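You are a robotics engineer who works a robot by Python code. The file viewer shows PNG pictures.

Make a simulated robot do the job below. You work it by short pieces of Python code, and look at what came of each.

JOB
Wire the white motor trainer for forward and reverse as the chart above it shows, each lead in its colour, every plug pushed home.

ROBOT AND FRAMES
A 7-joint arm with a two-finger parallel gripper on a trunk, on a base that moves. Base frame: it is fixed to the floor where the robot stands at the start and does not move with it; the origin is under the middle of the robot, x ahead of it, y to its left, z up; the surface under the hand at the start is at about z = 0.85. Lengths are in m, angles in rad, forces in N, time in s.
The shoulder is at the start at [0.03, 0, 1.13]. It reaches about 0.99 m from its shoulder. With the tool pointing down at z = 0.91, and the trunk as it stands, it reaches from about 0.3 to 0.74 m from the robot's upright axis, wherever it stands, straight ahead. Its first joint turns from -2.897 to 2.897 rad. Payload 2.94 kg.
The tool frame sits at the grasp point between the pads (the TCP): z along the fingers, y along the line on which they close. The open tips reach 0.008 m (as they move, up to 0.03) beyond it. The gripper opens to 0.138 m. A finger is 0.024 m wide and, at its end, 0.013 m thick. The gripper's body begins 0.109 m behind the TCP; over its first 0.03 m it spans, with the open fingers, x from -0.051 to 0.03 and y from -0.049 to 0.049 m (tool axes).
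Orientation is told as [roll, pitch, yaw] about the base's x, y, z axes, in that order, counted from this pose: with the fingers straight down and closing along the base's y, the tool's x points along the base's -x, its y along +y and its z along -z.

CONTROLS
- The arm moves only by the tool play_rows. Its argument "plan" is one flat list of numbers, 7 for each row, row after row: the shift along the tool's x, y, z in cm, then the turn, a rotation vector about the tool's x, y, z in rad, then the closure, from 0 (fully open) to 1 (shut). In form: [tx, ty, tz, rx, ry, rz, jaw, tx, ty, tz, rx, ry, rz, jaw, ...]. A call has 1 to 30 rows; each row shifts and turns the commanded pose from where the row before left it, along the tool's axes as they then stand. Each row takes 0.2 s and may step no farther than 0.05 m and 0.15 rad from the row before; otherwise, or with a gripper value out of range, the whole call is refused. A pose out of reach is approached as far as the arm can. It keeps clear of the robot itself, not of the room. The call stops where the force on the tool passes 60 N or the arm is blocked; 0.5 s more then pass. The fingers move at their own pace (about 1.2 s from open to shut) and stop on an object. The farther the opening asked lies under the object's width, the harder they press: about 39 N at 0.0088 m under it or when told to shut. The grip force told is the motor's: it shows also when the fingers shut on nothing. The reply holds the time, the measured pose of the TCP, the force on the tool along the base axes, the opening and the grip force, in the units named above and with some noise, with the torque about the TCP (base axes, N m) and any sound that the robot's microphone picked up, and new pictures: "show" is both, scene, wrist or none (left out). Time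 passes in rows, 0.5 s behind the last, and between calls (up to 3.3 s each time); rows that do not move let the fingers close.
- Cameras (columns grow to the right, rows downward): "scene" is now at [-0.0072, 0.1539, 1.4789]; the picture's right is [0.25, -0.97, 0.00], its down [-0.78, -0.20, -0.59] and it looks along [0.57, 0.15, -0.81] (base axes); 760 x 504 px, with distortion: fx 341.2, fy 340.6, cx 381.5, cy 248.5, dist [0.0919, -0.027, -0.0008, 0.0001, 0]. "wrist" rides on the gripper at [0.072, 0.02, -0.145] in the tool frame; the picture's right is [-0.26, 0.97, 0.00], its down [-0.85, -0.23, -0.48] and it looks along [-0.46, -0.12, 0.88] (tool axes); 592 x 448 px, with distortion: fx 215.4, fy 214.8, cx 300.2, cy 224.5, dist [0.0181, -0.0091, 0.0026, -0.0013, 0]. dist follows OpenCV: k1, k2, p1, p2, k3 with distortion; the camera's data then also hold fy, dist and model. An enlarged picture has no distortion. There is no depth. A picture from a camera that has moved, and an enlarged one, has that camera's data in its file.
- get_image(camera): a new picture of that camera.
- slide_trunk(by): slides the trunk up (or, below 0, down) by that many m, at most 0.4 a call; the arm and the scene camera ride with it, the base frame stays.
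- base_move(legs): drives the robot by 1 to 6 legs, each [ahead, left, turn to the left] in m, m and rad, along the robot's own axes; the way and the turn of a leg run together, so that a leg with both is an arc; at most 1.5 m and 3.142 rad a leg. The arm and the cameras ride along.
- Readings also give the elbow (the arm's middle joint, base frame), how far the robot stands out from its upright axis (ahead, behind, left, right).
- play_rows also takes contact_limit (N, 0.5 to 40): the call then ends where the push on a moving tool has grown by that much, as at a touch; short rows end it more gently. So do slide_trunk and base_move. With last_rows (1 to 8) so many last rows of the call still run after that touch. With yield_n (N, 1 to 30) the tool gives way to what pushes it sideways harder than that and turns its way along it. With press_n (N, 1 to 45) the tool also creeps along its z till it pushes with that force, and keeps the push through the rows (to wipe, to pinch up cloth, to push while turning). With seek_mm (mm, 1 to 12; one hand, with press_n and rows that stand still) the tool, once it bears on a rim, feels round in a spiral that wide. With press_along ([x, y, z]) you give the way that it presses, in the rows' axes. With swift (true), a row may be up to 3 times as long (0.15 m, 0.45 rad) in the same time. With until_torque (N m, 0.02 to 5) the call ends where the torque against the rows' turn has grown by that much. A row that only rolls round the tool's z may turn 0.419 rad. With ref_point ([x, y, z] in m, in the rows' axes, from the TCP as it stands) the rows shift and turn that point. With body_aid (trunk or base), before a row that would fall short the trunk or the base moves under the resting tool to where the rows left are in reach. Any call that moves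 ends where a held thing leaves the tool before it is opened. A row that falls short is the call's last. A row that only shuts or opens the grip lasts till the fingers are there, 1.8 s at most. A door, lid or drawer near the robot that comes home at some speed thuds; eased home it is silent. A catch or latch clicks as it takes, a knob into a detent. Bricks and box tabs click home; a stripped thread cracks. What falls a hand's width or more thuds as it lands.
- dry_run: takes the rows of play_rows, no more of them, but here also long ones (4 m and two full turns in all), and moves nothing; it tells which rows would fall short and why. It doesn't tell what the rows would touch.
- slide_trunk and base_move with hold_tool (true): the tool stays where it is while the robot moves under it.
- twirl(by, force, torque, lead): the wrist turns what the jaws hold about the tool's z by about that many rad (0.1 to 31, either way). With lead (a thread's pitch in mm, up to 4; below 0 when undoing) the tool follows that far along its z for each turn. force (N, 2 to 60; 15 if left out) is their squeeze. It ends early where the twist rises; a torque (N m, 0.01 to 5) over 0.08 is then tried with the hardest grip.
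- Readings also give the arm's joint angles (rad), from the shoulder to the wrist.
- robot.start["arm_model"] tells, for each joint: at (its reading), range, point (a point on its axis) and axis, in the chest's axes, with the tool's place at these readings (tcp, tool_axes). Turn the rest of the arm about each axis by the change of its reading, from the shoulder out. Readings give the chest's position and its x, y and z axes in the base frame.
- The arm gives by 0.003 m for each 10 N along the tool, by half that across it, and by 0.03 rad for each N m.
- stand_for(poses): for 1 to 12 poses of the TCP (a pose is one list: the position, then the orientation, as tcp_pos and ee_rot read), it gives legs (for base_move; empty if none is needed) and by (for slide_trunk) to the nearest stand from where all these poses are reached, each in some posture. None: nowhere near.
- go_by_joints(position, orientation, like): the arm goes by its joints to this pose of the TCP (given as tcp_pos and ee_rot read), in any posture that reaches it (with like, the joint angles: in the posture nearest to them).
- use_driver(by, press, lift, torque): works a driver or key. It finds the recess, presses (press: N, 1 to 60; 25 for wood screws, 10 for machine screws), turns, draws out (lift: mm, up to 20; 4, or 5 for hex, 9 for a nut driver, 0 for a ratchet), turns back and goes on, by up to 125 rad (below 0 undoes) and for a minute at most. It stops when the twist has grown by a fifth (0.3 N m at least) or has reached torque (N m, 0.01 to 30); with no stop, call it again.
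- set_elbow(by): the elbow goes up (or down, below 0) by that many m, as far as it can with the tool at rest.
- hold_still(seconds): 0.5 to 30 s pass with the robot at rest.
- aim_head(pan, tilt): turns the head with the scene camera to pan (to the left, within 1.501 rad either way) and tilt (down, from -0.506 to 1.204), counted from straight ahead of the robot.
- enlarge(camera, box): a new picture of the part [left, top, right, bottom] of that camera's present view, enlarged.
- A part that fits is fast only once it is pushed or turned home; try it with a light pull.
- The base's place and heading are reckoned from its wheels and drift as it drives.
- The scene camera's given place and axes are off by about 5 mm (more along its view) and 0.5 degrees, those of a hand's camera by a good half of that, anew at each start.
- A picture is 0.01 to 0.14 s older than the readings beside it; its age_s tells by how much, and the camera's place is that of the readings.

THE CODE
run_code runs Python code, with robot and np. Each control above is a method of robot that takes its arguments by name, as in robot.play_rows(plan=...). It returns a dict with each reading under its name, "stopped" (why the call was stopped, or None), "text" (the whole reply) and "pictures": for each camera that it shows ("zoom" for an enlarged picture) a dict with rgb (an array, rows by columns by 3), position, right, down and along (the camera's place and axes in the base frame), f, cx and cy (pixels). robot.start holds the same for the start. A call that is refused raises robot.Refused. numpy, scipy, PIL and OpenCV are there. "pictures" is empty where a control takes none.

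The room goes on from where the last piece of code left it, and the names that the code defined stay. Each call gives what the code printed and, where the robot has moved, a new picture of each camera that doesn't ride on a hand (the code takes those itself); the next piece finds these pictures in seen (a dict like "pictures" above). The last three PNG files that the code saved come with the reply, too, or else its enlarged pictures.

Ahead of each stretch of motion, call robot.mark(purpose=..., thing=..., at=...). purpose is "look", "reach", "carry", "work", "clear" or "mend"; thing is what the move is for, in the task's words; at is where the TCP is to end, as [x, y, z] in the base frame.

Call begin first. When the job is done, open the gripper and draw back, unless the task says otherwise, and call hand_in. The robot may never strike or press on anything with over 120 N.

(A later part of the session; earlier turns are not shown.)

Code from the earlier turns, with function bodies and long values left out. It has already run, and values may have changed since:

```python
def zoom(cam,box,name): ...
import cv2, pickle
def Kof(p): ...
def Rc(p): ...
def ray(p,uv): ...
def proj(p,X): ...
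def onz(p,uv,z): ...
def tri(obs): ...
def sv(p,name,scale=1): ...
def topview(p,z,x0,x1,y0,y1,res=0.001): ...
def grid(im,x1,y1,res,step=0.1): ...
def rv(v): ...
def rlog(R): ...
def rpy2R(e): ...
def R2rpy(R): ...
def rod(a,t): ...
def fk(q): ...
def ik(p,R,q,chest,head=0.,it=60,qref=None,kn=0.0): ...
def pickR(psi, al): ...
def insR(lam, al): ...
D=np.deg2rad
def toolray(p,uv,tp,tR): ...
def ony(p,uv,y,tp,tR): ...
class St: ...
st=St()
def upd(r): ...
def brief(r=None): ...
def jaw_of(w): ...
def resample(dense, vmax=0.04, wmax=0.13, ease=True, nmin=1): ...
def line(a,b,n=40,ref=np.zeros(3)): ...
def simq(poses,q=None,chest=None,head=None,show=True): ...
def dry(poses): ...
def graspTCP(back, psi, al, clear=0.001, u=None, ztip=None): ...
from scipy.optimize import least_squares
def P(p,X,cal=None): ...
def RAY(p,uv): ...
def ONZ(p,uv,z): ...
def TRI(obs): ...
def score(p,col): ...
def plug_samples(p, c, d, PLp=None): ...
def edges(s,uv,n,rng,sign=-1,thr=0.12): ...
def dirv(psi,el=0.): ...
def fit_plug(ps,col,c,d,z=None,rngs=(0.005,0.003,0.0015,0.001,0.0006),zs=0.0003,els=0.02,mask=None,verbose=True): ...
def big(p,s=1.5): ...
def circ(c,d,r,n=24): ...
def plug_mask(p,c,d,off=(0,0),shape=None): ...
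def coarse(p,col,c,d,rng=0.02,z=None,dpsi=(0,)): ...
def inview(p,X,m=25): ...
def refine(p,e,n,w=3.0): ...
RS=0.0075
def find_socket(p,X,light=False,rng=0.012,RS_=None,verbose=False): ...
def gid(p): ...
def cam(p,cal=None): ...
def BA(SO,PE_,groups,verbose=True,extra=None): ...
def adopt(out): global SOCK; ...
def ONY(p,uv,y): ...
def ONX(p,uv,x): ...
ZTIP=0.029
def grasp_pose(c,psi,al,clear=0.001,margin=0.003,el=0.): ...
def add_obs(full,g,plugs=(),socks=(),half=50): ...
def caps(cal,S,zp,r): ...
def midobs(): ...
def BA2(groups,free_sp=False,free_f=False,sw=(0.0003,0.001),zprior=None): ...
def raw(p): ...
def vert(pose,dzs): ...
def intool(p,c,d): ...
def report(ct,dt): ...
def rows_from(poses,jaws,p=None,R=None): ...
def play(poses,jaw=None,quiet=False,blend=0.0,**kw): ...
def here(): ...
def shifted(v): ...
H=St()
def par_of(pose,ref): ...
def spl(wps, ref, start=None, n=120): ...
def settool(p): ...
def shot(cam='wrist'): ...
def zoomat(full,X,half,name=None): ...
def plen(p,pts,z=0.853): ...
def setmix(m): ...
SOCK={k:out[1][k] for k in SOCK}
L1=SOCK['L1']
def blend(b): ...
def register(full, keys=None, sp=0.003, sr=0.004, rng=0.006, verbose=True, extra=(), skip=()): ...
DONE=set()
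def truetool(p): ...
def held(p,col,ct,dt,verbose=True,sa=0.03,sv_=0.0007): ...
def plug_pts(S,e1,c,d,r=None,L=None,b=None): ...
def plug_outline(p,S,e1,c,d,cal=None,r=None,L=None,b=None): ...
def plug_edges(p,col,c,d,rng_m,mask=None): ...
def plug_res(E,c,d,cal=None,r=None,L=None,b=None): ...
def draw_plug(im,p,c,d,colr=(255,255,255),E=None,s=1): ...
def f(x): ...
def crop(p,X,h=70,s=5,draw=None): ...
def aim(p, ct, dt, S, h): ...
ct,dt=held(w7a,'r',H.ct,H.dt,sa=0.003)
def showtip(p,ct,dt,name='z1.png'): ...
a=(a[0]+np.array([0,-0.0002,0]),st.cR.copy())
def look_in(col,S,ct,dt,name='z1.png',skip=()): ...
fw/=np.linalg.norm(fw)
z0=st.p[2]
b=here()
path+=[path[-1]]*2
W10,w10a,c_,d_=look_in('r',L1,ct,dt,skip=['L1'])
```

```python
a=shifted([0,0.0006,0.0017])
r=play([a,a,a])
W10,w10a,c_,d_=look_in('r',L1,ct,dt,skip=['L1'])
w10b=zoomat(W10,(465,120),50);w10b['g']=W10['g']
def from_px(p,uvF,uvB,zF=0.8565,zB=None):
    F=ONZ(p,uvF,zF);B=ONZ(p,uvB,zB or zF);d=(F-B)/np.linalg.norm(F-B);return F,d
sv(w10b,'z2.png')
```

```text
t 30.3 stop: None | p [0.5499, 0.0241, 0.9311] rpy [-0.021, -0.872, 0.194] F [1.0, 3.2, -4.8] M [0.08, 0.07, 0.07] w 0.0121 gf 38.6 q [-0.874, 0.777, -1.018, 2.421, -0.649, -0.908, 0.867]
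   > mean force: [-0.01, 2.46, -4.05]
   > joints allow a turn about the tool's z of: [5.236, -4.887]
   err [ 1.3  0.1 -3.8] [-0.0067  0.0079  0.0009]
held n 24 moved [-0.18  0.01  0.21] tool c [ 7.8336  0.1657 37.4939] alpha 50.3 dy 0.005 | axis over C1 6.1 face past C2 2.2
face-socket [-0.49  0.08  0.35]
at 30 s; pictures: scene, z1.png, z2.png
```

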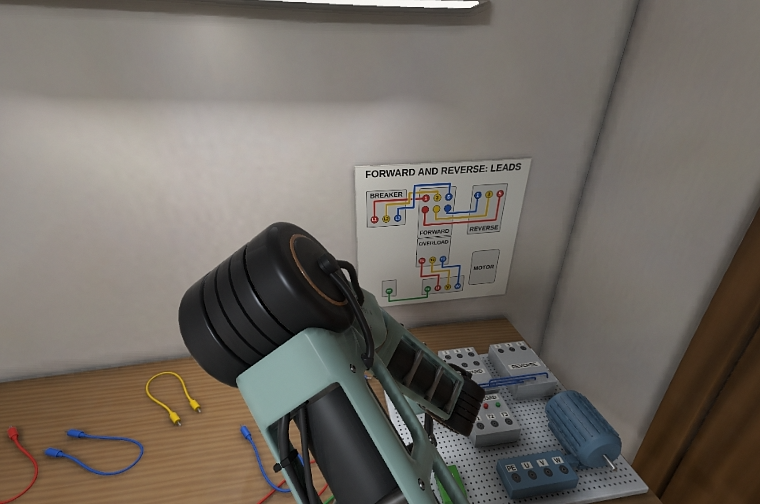

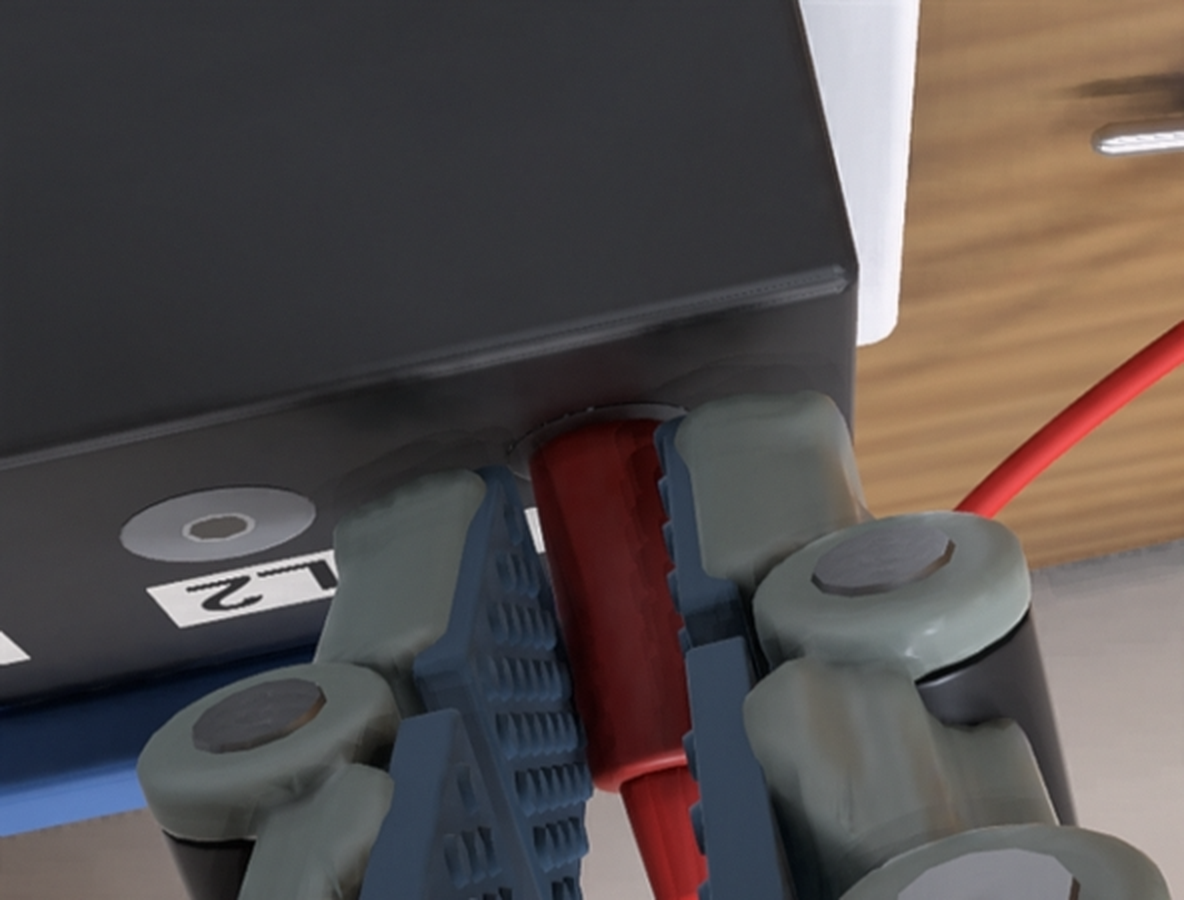

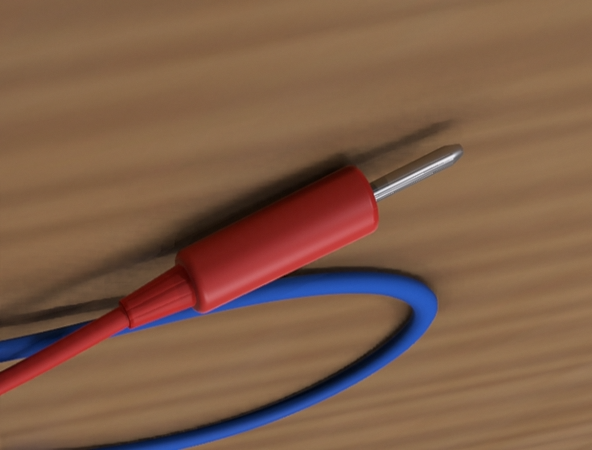

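```python
ZT=0.8507
def lowest(c,d):
    h=np.sqrt(max(1-d[2]**2,0));return min(c[2]-0.0055*h+0.0005*(-d[2])-0.0005,(c-d*0.0253)[2]-0.0055*h-0.0005,(c+d*0.0135)[2]-0.001)
def fit2(ps,col,c,d,surf=None,zs=0.0004,el0=0.,els=0.2,rngs=(0.003,0.0015,0.001,0.0006),mask=None,verbose=True):
    c=np.array(c,float);d=np.array(d,float);d/=np.linalg.norm(d)
    for rg in rngs:
        Es=[plug_edges(p,col,c,d,rg,mask) for p in ps]
        b1=np.cross(d,[0.3,0.2,0.9]);b1/=np.linalg.norm(b1);b2=np.cross(d,b1);sc=max(0.6,rg*Es[0]['ppm']*0.25)
        def un(x):
            dd=d+b1*x[3]*0.05+b2*x[4]*0.05;return c+x[:3]*1e-3,dd/np.linalg.norm(dd)
        def f(x):
            cc,dd=un(x);r=np.concatenate([plug_res(E,cc,dd) for E in Es]);r=np.sign(r)*np.sqrt(2*sc*sc*np.log1p(0.5*(r/sc)**2))
            r=np.r_[r,x*0.03,(dd[2]-el0)/els]
            if surf is not None: r=np.r_[r,(lowest(cc,dd)-surf)/zs]
            return r
        c,d=un(least_squares(f,np.zeros(5)).x)
    if verbose: print('plug',np.round(c,4),'psi %.1f el %.1f low %.4f'%(np.degrees(np.arctan2(d[1],d[0])),np.degrees(np.arcsin(d[2])),lowest(c,d)),[(len(E['S']),round(float(np.median(np.abs(plug_res(E,c,d)))),2) if len(E['S']) else None) for E in Es])
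    return c,d
c,d=from_px(w10b,(364,197),(192,282))
c,d=fit2([w10b],'r',c,d,ZT);c,d=fit2([w10b],'r',c,d,ZT);fit2([w10b],'r',c,d)
sv(draw_plug(big(w10b,2),w10b,c,d,s=2),'z1.png')
def gpar(c,d,al,clear=0.001,margin=0.003):
    psi=np.arctan2(d[1],d[0]);el=np.arcsin(d[2]);return grasp_pose(c,psi,al,clear,margin,el)
def gref(al,clear=0.001,margin=0.003):
    p,R=grasp_pose(np.zeros(3),0,al,clear,margin);return -R.T@p
print(gref(D(45)))
```

```text
plug [0.5725 0.2158 0.8569] psi 120.5 el -5.9 low 0.8510 [(46, 0.41)]
plug [0.5725 0.2158 0.8569] psi 120.5 el -5.9 low 0.8510 [(46, 0.39)]
plug [0.5717 0.2151 0.8574] psi 122.6 el -5.0 low 0.8514 [(46, 0.35)]
[0.0057 0.     0.0396]
at 30 s; pictures: z1.png
```

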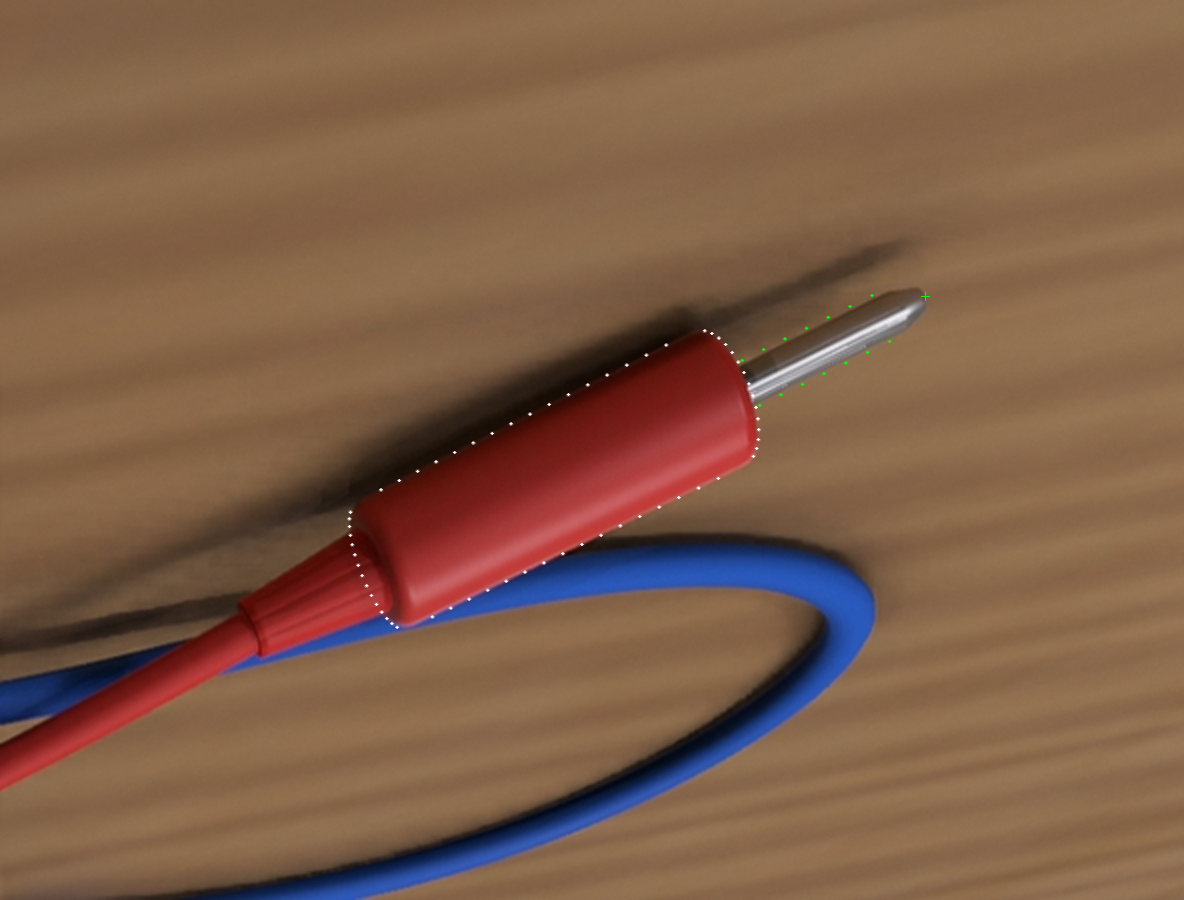

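```python
DONE.add('L1')
T=St();T.c,T.d,T.col=c,d,'r';T.al=D(42);T.views=[w10b]
ref=gref(T.al,0.0003)
psi=np.arctan2(d[1],d[0]);elv=T.al-np.arcsin(d[2])
def release(w=0.021,back=0.04,dz=-0.003):
    a=shifted([0,0,dz]);j=jaw_of(w);play([a,a],[st.jaw,j],quiet=True)
    return j
def leave_wp(ref,back=0.04):
    w=par_of(here(),ref);w[:3]-=st.cR[:,2]*back;return w
robot.mark(purpose='clear',thing='red plug in L1',at=list(st.cp-st.cR[:,2]*0.04))
release()
blend(0.7)
w0=leave_wp(ref);w0[3]%=2*np.pi
path=resample(spl([w0,[0.51,0.09,1.0,D(168),D(108)],[0.545,0.2,0.99,D(132),D(62)],[c[0],c[1],c[2]+0.045,psi,elv]],ref),vmax=0.035,wmax=0.14)
print(len(path));res=simq(path[::3]+path[-1:]);dry(path)
```

```text
18
[-0.8   0.64 -0.93  2.47 -0.62 -0.84  0.73] e0.0000 elb [0.21 0.15 1.41] wr [ 0.328 -0.014  1.116]
[-0.73  0.11 -0.6   2.39 -0.64  0.04  0.77] e0.0000 elb [0.09 0.03 1.48] wr [0.336 0.048 1.23 ]
[-0.45  0.2  -0.2   1.99 -0.16  0.69  0.59] e0.0000 elb [0.13 0.04 1.48] wr [0.424 0.111 1.299]
[-0.39  0.46 -0.18  1.58  0.11  1.13  0.65] e0.0000 elb [0.21 0.07 1.44] wr [0.53  0.133 1.31 ]
[-0.27  0.71 -0.15  1.23  0.37  1.44  0.79] e0.0000 elb [0.28 0.07 1.38] wr [0.619 0.111 1.285]
[-0.12  0.94 -0.07  1.08  0.6   1.51  0.88] e0.0000 elb [0.34 0.03 1.31] wr [0.67  0.054 1.193]
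[-0.06  1.06 -0.02  1.03  0.65  1.47  0.87] e0.0000 elb [0.36 0.02 1.28] wr [0.68  0.033 1.13 ]
dry: every row is in reach
at 31 s; pictures: scene
```

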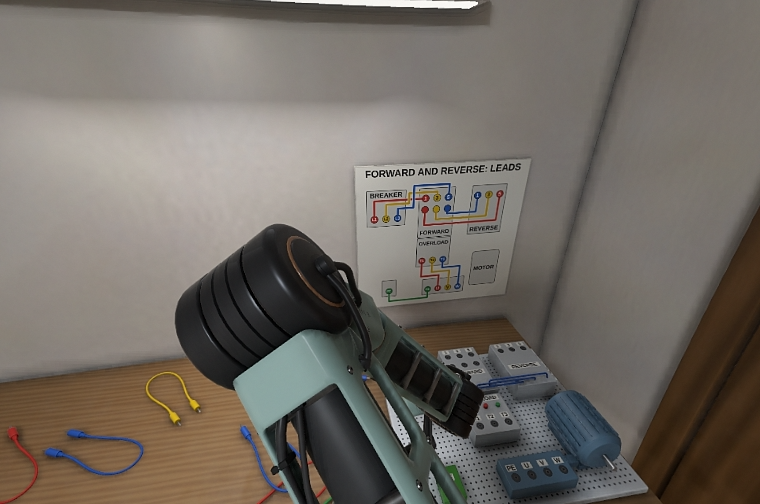

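```python
print(st.r['grip_width'])
robot.mark(purpose='reach',thing='second plug of the red lead for FORWARD 1',at=list(gpar(c,d,T.al)[0]))
play(path)
W=shot();sv(W,'w.png',2)
za=zoomat(W,c,50,'z1.png')
S=shot('scene');zs=zoomat(S,np.array([0.58,0.13,0.92]),90,'z2.png')
```

```text
0.0212
t 35.6 stop: None | p [0.5898, 0.1899, 0.9293] rpy [0.0, 0.739, -1.031] F [0.4, 0.0, 0.5] M [0.04, 0.02, 0.02] w 0.0212 gf 0.1 q [-0.117, 1.077, -0.14, 1.011, 0.749, 1.524, 0.838]
   > joints allow a turn about the tool's z of: [2.269, -4.538]
   err [2.  0.  1.5] [0.004  0.0024 0.0071]
at 36 s; pictures: scene, w.png, z1.png, z2.png
```

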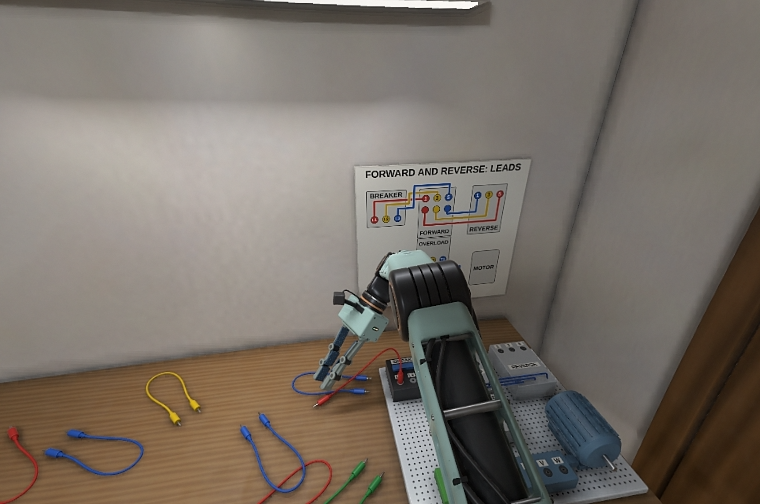

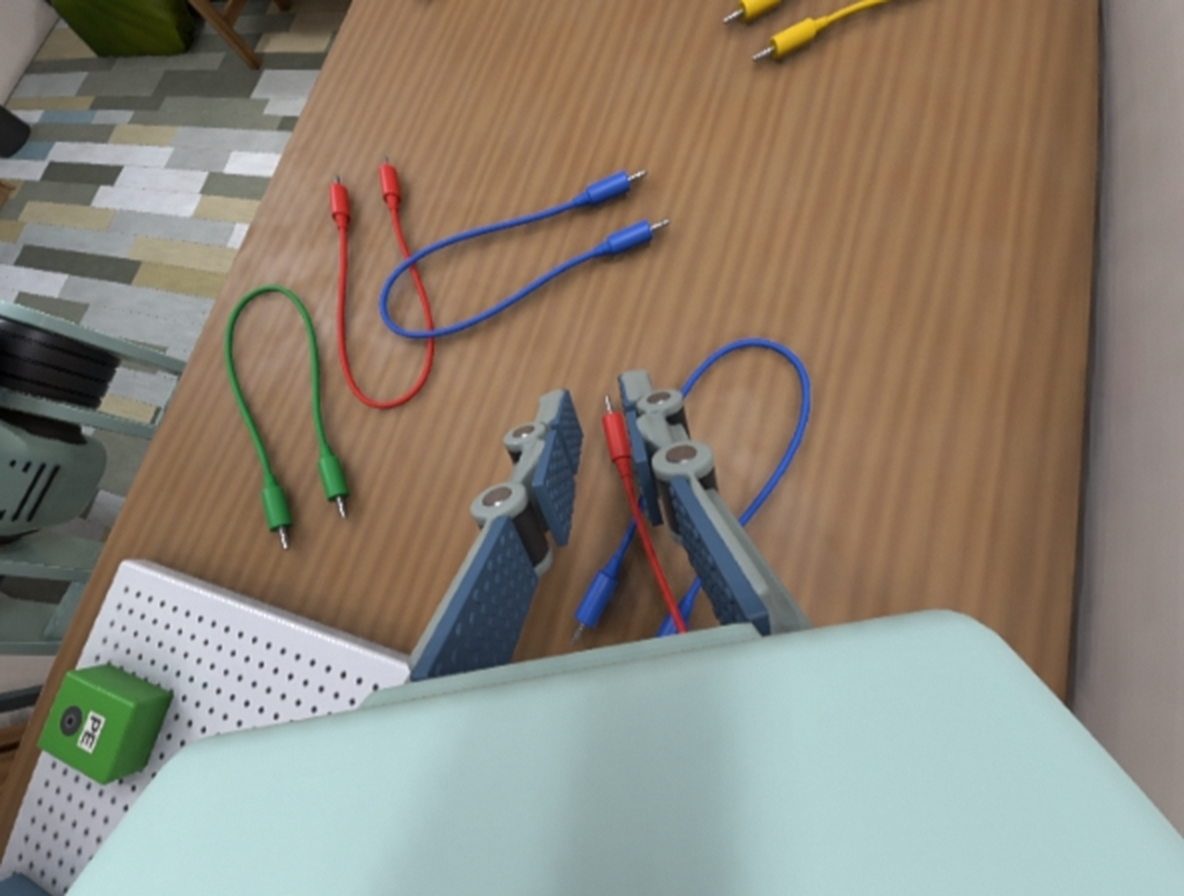

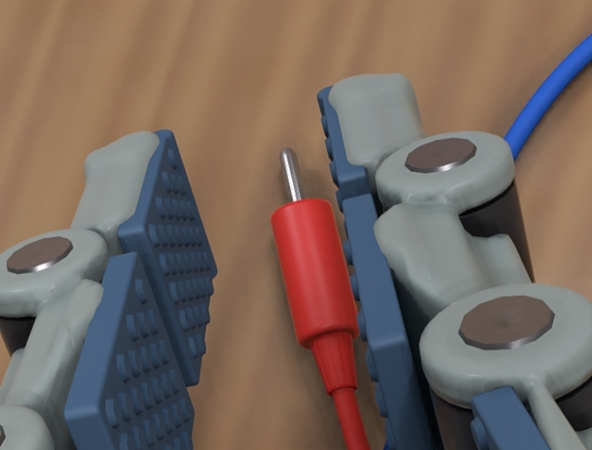

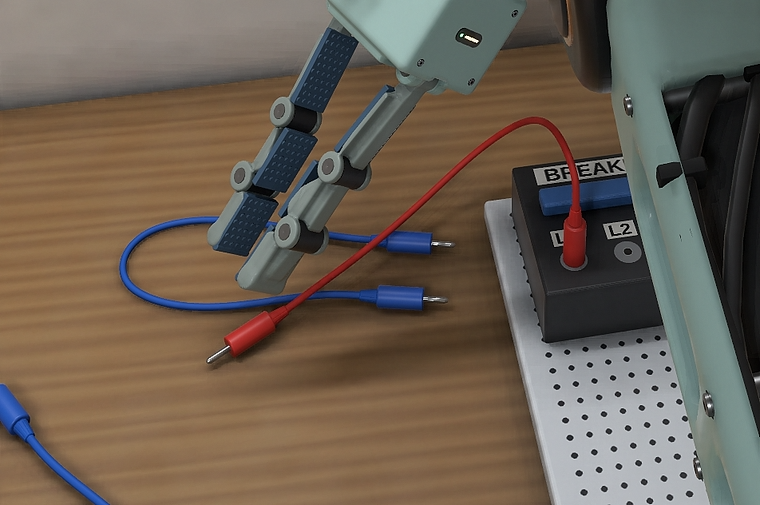

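```python
def fit_multi(ps,col,c,d,surf=None,el0=0.,els=0.2,so=0.001,rngs=(0.003,0.0015,0.001,0.0006),verbose=True,pre=True):
    # one plug in several pictures, each with its own small position error; the result is in the last picture's frame
    c=np.array(c,float);d=np.array(d,float);d/=np.linalg.norm(d);n=len(ps);O=np.zeros((n,3))
    if pre:
        for i,p in enumerate(ps):
            c2,_,sc=coarse(p,col,c,d,0.008);O[i]=c2-c
    for rg in rngs:
        Es=[plug_edges(p,col,c+O[i],d,rg) for i,p in enumerate(ps)]
        b1=np.cross(d,[0.3,0.2,0.9]);b1/=np.linalg.norm(b1);b2=np.cross(d,b1);sc=max(0.6,rg*Es[0]['ppm']*0.25)
        def un(x):
            dd=d+b1*x[3]*0.05+b2*x[4]*0.05;return c+x[:3]*1e-3,dd/np.linalg.norm(dd),O+x[5:].reshape(n,3)*1e-3
        def f(x):
            cc,dd,oo=un(x);r=np.concatenate([plug_res(E,cc+oo[i],dd) for i,E in enumerate(Es)]);r=np.sign(r)*np.sqrt(2*sc*sc*np.log1p(0.5*(r/sc)**2))
            r=np.r_[r/0.7,x[:5]*0.03,(dd[2]-el0)/els,(oo/so).ravel()]
            if surf is not None: r=np.r_[r,(lowest(cc,dd)-surf)/0.0003]
            return r
        c,d,O=un(least_squares(f,np.zeros(5+3*n)).x)
    if verbose: print('plug',np.round(c,4),'psi %.1f el %.1f low %.4f'%(np.degrees(np.arctan2(d[1],d[0])),np.degrees(np.arcsin(d[2])),lowest(c,d)),[(len(E['S']),round(float(np.median(np.abs(plug_res(E,c+O[i],d)))),2) if len(E['S']) else None) for i,E in enumerate(Es)],'off',np.round(O*1e3,1).tolist())
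    return c+O[-1],d
W=shot();za=zoomat(W,c,50);S=shot('scene');zs=zoomat(S,c,63)
c1,d1=fit_multi([zs,za],'r',c,d,ZT);c1,d1=fit_multi([w10b,zs,za],'r',c1,d1,ZT)
g=gpar(c1,d1,T.al,0.0003)
def foot(g,w):
    p,R=g;out=[]
    for sg in(1,-1):
        out.append(np.array([p+R@np.array([-0.012,sg*w/2,ZTIP]),p+R@np.array([-0.012,sg*(w/2+0.013),ZTIP])]))
    return out
im=big(zs,2)
for F in foot(g,0.021):
    uv=P(zs,F)*2;cv2.line(im,tuple(uv[0].astype(int).tolist()),tuple(uv[1].astype(int).tolist()),(255,255,0),2)
sv(draw_plug(im,zs,c1,d1,s=2),'z1.png');sv(draw_plug(big(za,2),za,c1,d1,s=2),'z2.png')
```

```text
plug [0.5733 0.2164 0.8567] psi 122.2 el -5.6 low 0.8508 [(48, 0.11), (48, 0.2)] off [[-0.1, 0.1, 0.3], [0.1, -0.1, 1.1]]
plug [0.5729 0.2161 0.8568] psi 122.2 el -5.3 low 0.8509 [(46, 0.37), (48, 0.09), (48, 0.21)] off [[-0.7, -0.6, 0.3], [0.2, 0.4, 0.5], [0.5, 0.2, 1.0]]
at 36 s; pictures: z1.png, z2.png
```

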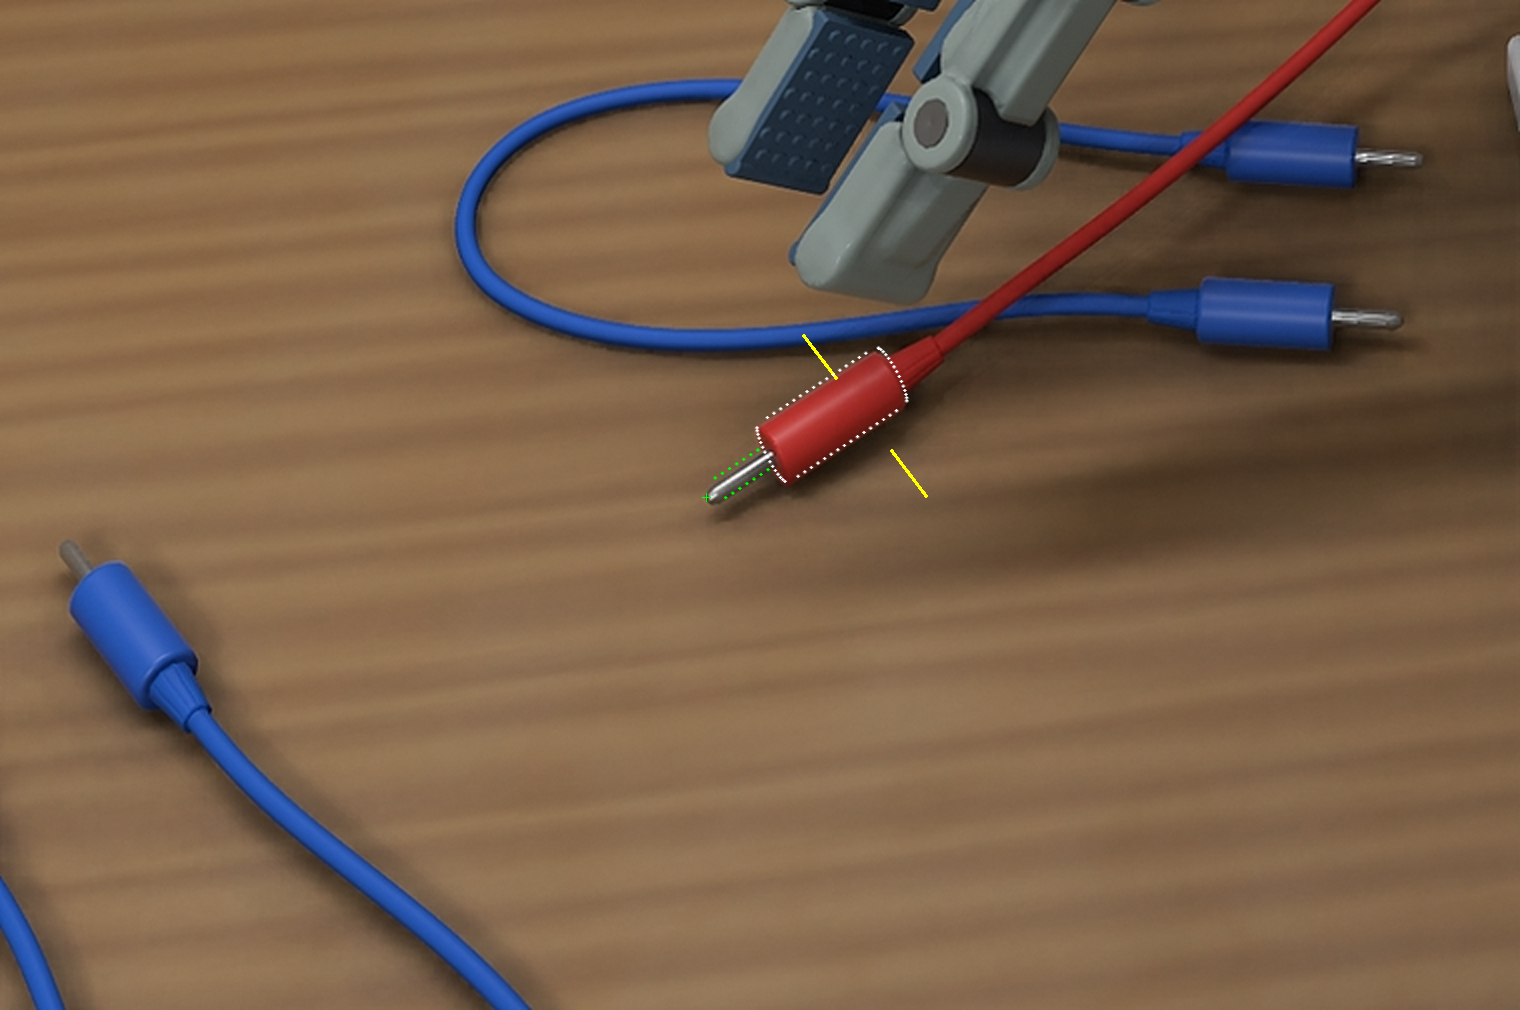

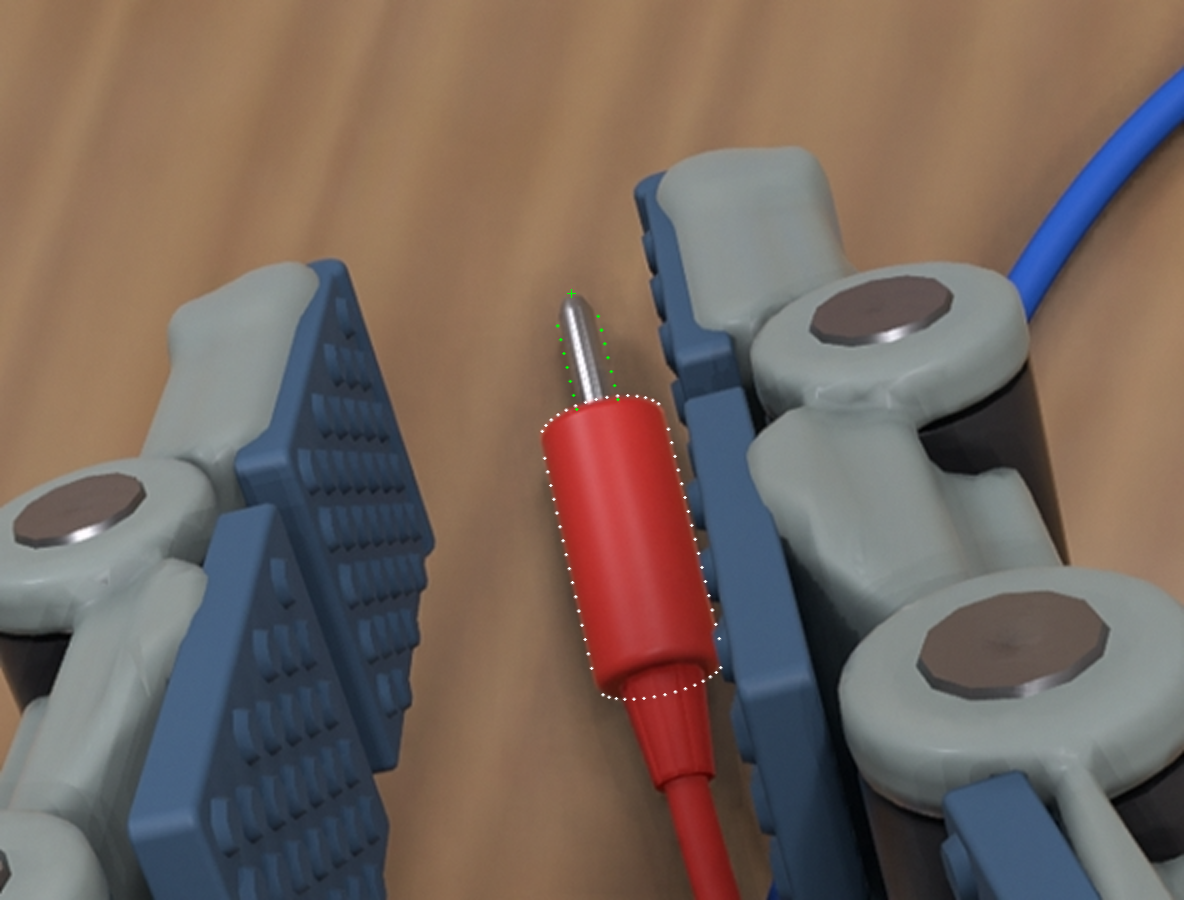

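```python
def tocmd(g,p):
    # a pose given in picture p's frame, as a commanded pose
    tp,tR=truetool(p);w=g[1]@tR.T;return (st.cp+g[0]-tp,w@st.cR)
def descend(g,p,w=None,limit=4,via=0.012):
    a=tocmd(g,p);hi=(a[0]+np.array([0,0,via]),a[1])
    path=resample(line(here(),hi,6),vmax=0.015,ease=False)+vert(a,[via*0.55,via*0.25,0.001,0])
    return play(path,jaw_of(w) if w else None,contact_limit=limit)
descend(g,za,0.018)
W=shot();zb=zoomat(W,c1,50);S=shot('scene');zs2=zoomat(S,c1,63,'z2.png')
c2,d2=fit2([zb],'r',c1,d1,None,el0=d1[2],els=0.004);report(*intool(zb,c2,d2))
sv(draw_plug(big(zb,2),zb,c2,d2,s=2),'z1.png')
```

```text
t 38.2 stop: None | p [0.5872, 0.1916, 0.8801] rpy [-0.001, 0.744, -1.015] F [0.5, 0.7, -0.6] M [-0.03, -0.03, 0.02] w 0.0183 gf 0.0 q [-0.112, 1.161, -0.126, 0.991, 0.747, 1.478, 0.791]
   > joints allow a turn about the tool's z of: [2.269, -4.363]
   err [-0.2  1.2 -0.7] [0.0006 0.0042 0.0012]
plug [0.5746 0.2157 0.858 ] psi 122.1 el -5.3 low 0.8521 [(48, 0.25)]
tool c [ 4.4132  1.0274 36.8383] alpha 42.0 dy -0.006 | axis over C1 7.0 face past C2 0.7
at 38 s; pictures: scene, z2.png, z1.png
```

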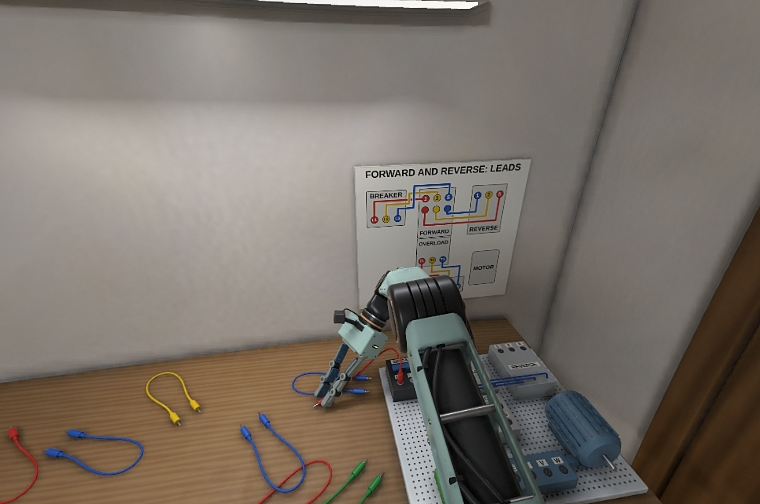

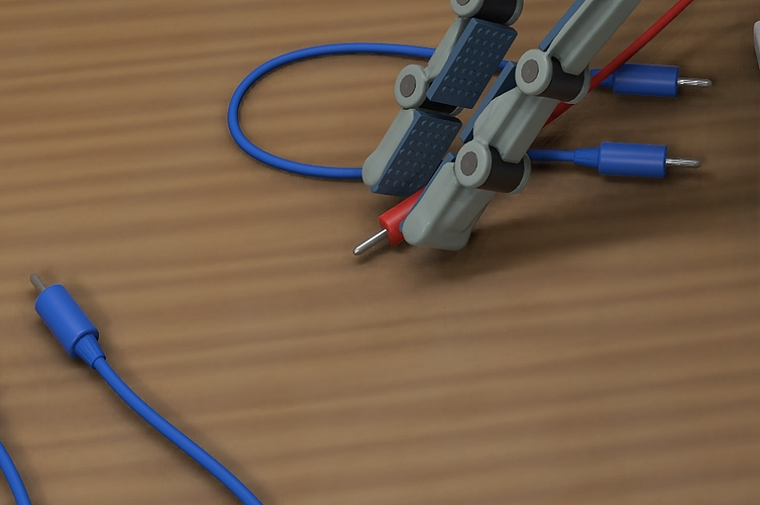

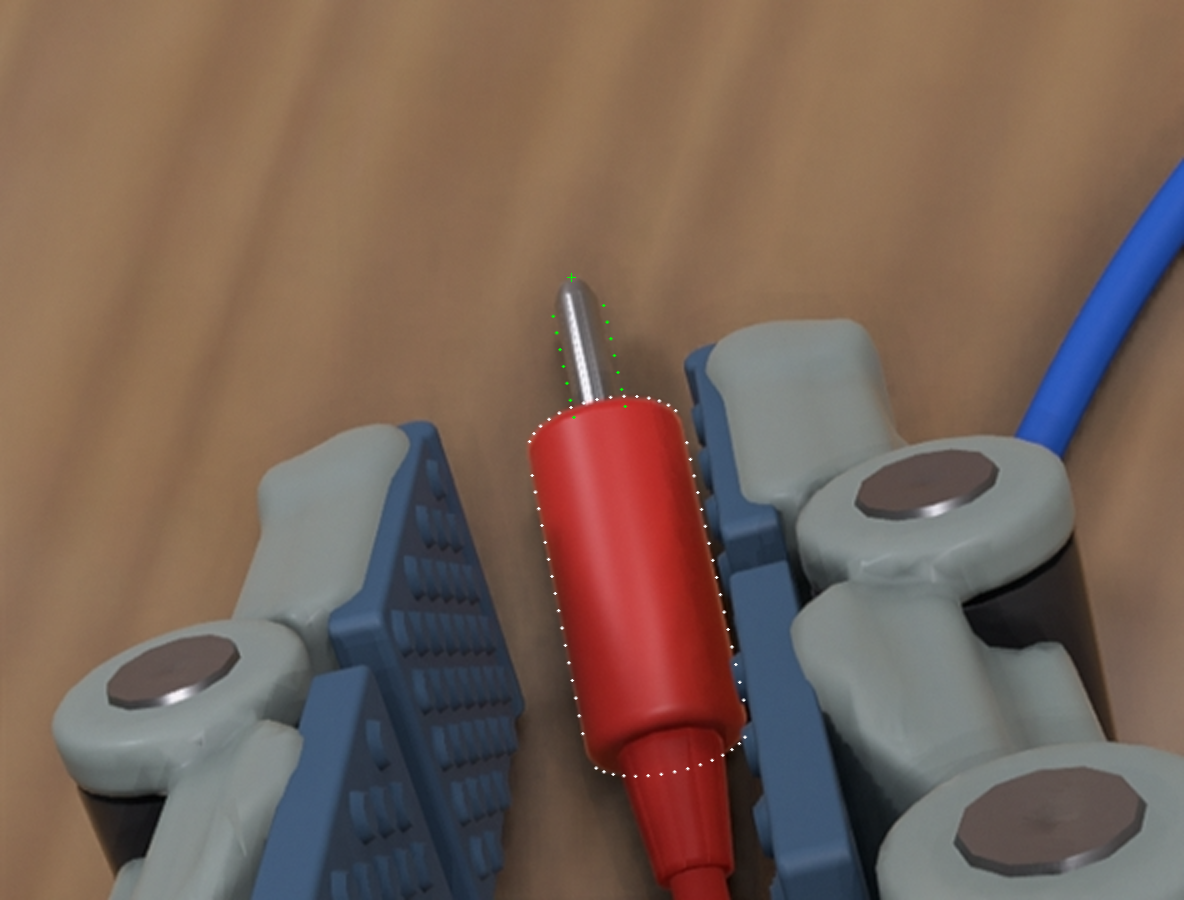

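```python
def close_on(p,c,d,col,al,clear=0.0,margin=0.003,tol=0.0008):
    ct,dt=intool(p,c,d);want=gref(al,clear,margin);e=p['tR']@(ct-want);e[2]=max(e[2],-0.0015)
    print('trim',np.round(e*1e3,1))
    if np.linalg.norm(e)>tol: a=shifted(e);play([a,a],[st.jaw,1.0])
    else: play([here()],1.0)
    W=shot();z=zoomat(W,st.p+st.R@want,50)
    c0=ct-p['tR'].T@e if np.linalg.norm(e)>tol else ct;c0=c0.copy();c0[1]=0;d0=dt.copy();d0[1]=0;d0/=np.linalg.norm(d0)
    tp,tR=truetool(z);c_,d_,sc=coarse(z,col,tp+tR@c0,tR@d0,0.003)
    H.ct,H.dt=held(z,col,c0,d0,sa=0.003,sv_=0.001);H.ct,H.dt=held(z,col,H.ct,H.dt,sa=0.003,sv_=0.001);H.al=np.arctan2(H.dt[0],H.dt[2]);H.col=col;H.pic=z
    showtip(z,H.ct,H.dt);return z
YC=0.0
z=close_on(zb,c2,d2,'r',T.al)
```

```text
trim [ 2.  -1.3  1.2]
t 39.1 stop: None | p [0.5912, 0.1909, 0.8834] rpy [0.001, 0.744, -1.015] F [0.0, 0.0, 0.4] M [0.0, 0.01, 0.02] w 0.0122 gf 39.0 q [-0.108, 1.166, -0.126, 0.97, 0.747, 1.489, 0.798]
   > joints allow a turn about the tool's z of: [2.269, -4.363]
   err [1.8 1.8 1.4] [ 0.0014  0.0029 -0.0001]
held n 24 moved [-0.2  -0.82  0.26] tool c [ 5.0139 -0.819  39.4042] alpha 42.0 dy -0.036 | axis over C1 5.7 face past C2 3.1
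held n 24 moved [-0.05 -0.02  0.11] tool c [ 4.9683 -0.8374 39.5172] alpha 42.0 dy -0.036 | axis over C1 5.6 face past C2 3.1
at 39 s; pictures: scene, z1.png
```

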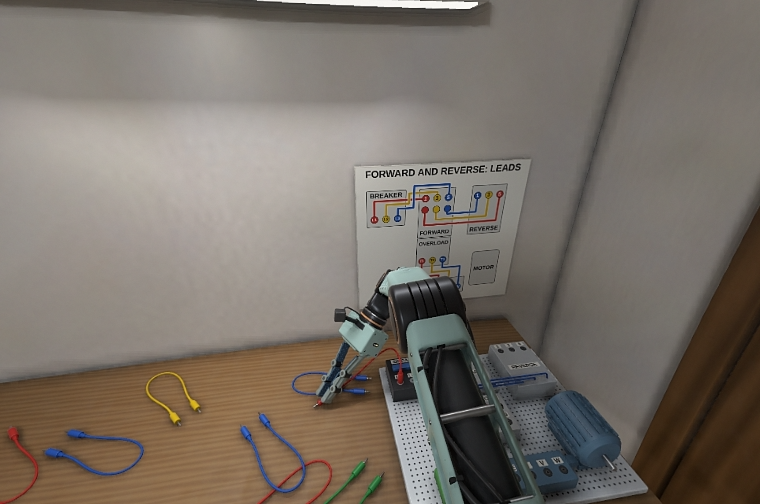

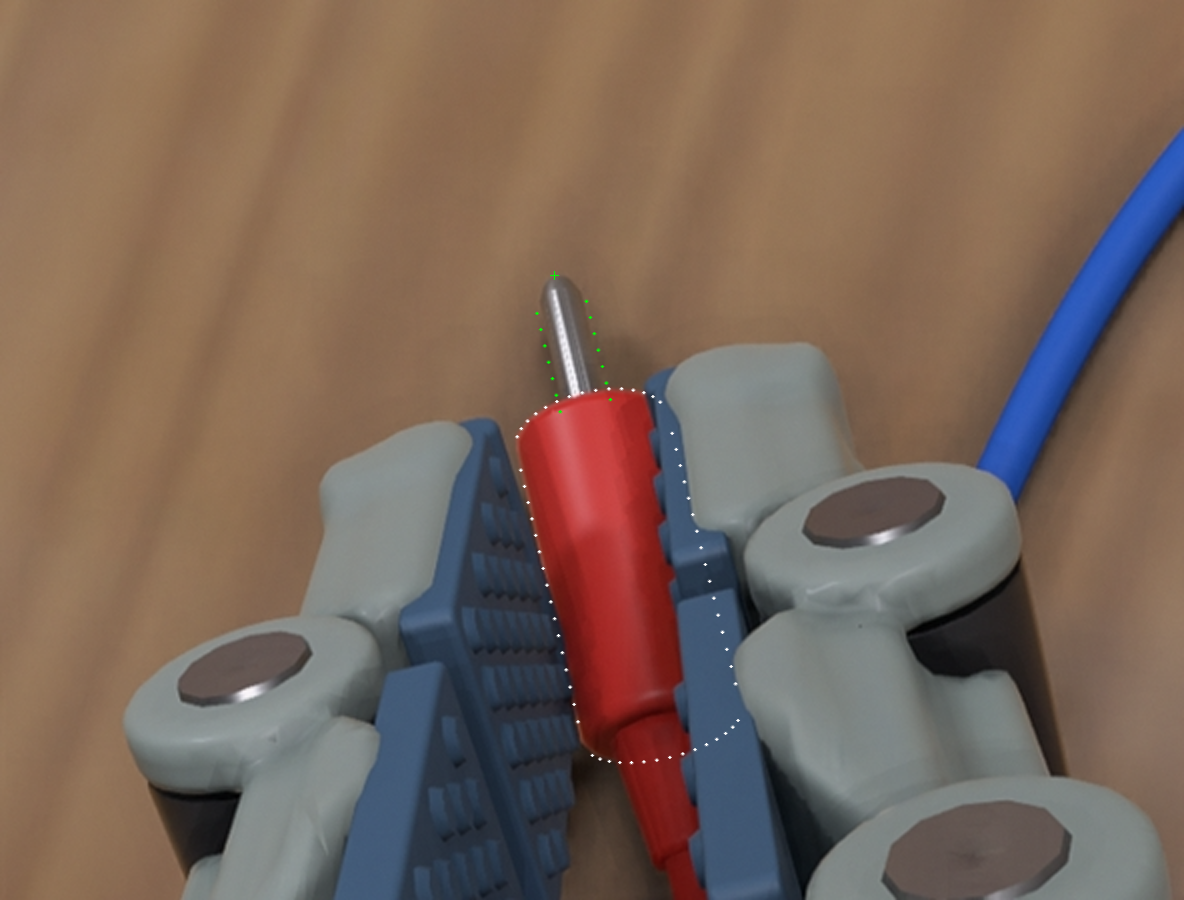

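```python
def over(k,lam,h=0.024): return [SOCK[k][0],SOCK[k][1],SOCK[k][2]+h,D(lam),np.pi/2+H.al]
def go(wps,ref,jaw=None,show=False,vmax=0.038,wmax=0.14,run=True,**kw):
    path=resample(spl(wps,ref),vmax=vmax,wmax=wmax);print('rows',len(path))
    if show: simq(path[::3]+path[-1:])
    r=dry(path)
    if run and r['text'].startswith('every row is in reach'): return play(path,jaw,**kw)
    return path
blend(0.5)
robot.mark(purpose='carry',thing='red lead to FORWARD 1',at=list(SOCK['F1a']+[-0.02,0,0.05]))
r=go([[0.56,0.20,0.93,D(130),D(62)],[0.49,0.08,1.0,D(168),D(112)],[0.52,-0.055,0.995,D(186),D(129)],[0.612,-0.096,0.965,D(190),np.pi/2+H.al],over('F1a',190)],H.ct,show=True)
```

```text
rows 19
[-0.11  1.1  -0.1   1.01  0.67  1.47  0.82] e0.0000 elb [0.36 0.04 1.26] wr [0.683 0.044 1.113]
[-0.29  0.79 -0.19  1.23  0.42  1.36  0.79] e0.0000 elb [0.3  0.07 1.36] wr [0.629 0.111 1.24 ]
[-0.47  0.48 -0.25  1.61  0.14  1.07  0.72] e0.0000 elb [0.21 0.08 1.43] wr [0.525 0.146 1.292]
[-0.59  0.17 -0.31  2.05 -0.19  0.67  0.71] e0.0000 elb [0.11 0.04 1.48] wr [0.404 0.122 1.297]
[-0.42  0.01 -0.41  2.37 -0.02  0.18  0.02] e0.0000 elb [0.07 0.   1.49] wr [0.333 0.002 1.261]
[ 0.21  0.21 -0.12  2.26  1.54  0.33 -1.9 ] e0.0000 elb [ 0.14 -0.03  1.47] wr [ 0.365 -0.112  1.223]
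[ 0.22  0.47 -0.12  2.06  1.76  0.37 -2.12] e0.0000 elb [ 0.22 -0.05  1.44] wr [ 0.43  -0.132  1.168]
[ 0.2   0.47 -0.15  2.06  1.76  0.39 -2.12] e0.0000 elb [ 0.22 -0.04  1.43] wr [ 0.43  -0.132  1.168]
dry: every row is in reach
t 43.8 stop: None | p [0.6113, -0.102, 0.9643] rpy [-0.006, -0.74, 0.176] F [-0.4, -0.8, -0.7] M [-0.01, 0.01, -0.01] w 0.0122 gf 38.6 q [-0.089, 0.518, -0.483, 2.066, 1.805, 0.527, -2.068]
   > joints allow a turn about the tool's z of: [6.283, -1.047]
   err [ 2.5 -1.2 -1.1] [-0.0031 -0.0081 -0.0026]
at 44 s; pictures: scene
```

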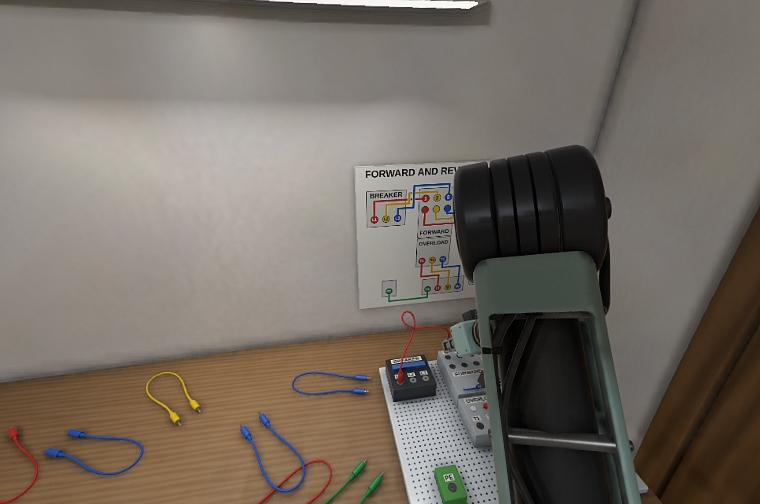

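```python
def sight(k,sa=0.004,skip=(),rng=0.006,sp=0.003,sr=0.004):
    W=shot();z=zoomat(W,st.p+st.R@(H.ct+H.dt*0.006),50);register(W,extra=[z],skip=skip,rng=rng,sp=sp,sr=sr)
    H.c2,H.d2=held(z,H.col,H.ct,H.dt,sa=sa,sv_=0.0004);a=aim(z,H.c2,H.d2,SOCK[k],0.002)
    tp,tR=truetool(z);im=draw_plug(big(z,2),z,tp+tR@H.c2,tR@H.d2,s=2)
    for kk in SOCK:
        if inview(z,SOCK[kk],0):
            for uv in P(z,circ(SOCK[kk],np.array([0,0,1.]),RS,20)): cv2.circle(im,tuple(np.round((uv+0.5)*2-0.5).astype(int).tolist()),1,(0,255,255) if kk==k else (255,0,255),-1)
    sv(im,'z1.png');sv(W,'w.png',2);H.W=W;H.z=z;return a
a=sight('F1a')
```

```text
reg [ 0.87 -1.25 -0.38 -2.23  1.28 -1.9 ] sd [0.15 0.34 0.13 1.87 0.65 0.47]
    {'L2': [-0.1, 0.1], 'L3': [0.0, -0.1], 'F1a': [-0.1, 0.0], 'F3a': [-0.1, 0.0], 'F5a': [0.0, 0.2], 'F1b': [0.2, -0.1], 'F3b': [0.1, -0.1], 'F5b': [-0.3, -0.0], 'R1': [0.0, -0.0], 'R3': [-0.0, -0.0], 'R5': [0.1, -0.0]}
held n 24 moved [0.07 0.55 0.4 ] tool c [ 5.0387 -0.2844 39.9182] alpha 41.9 dy -0.011 | axis over C1 5.4 face past C2 3.5
tip-socket [ 1.47  0.92 10.31] tilt [0.015 0.011 0.   ]
at 44 s; pictures: z1.png, w.png
```

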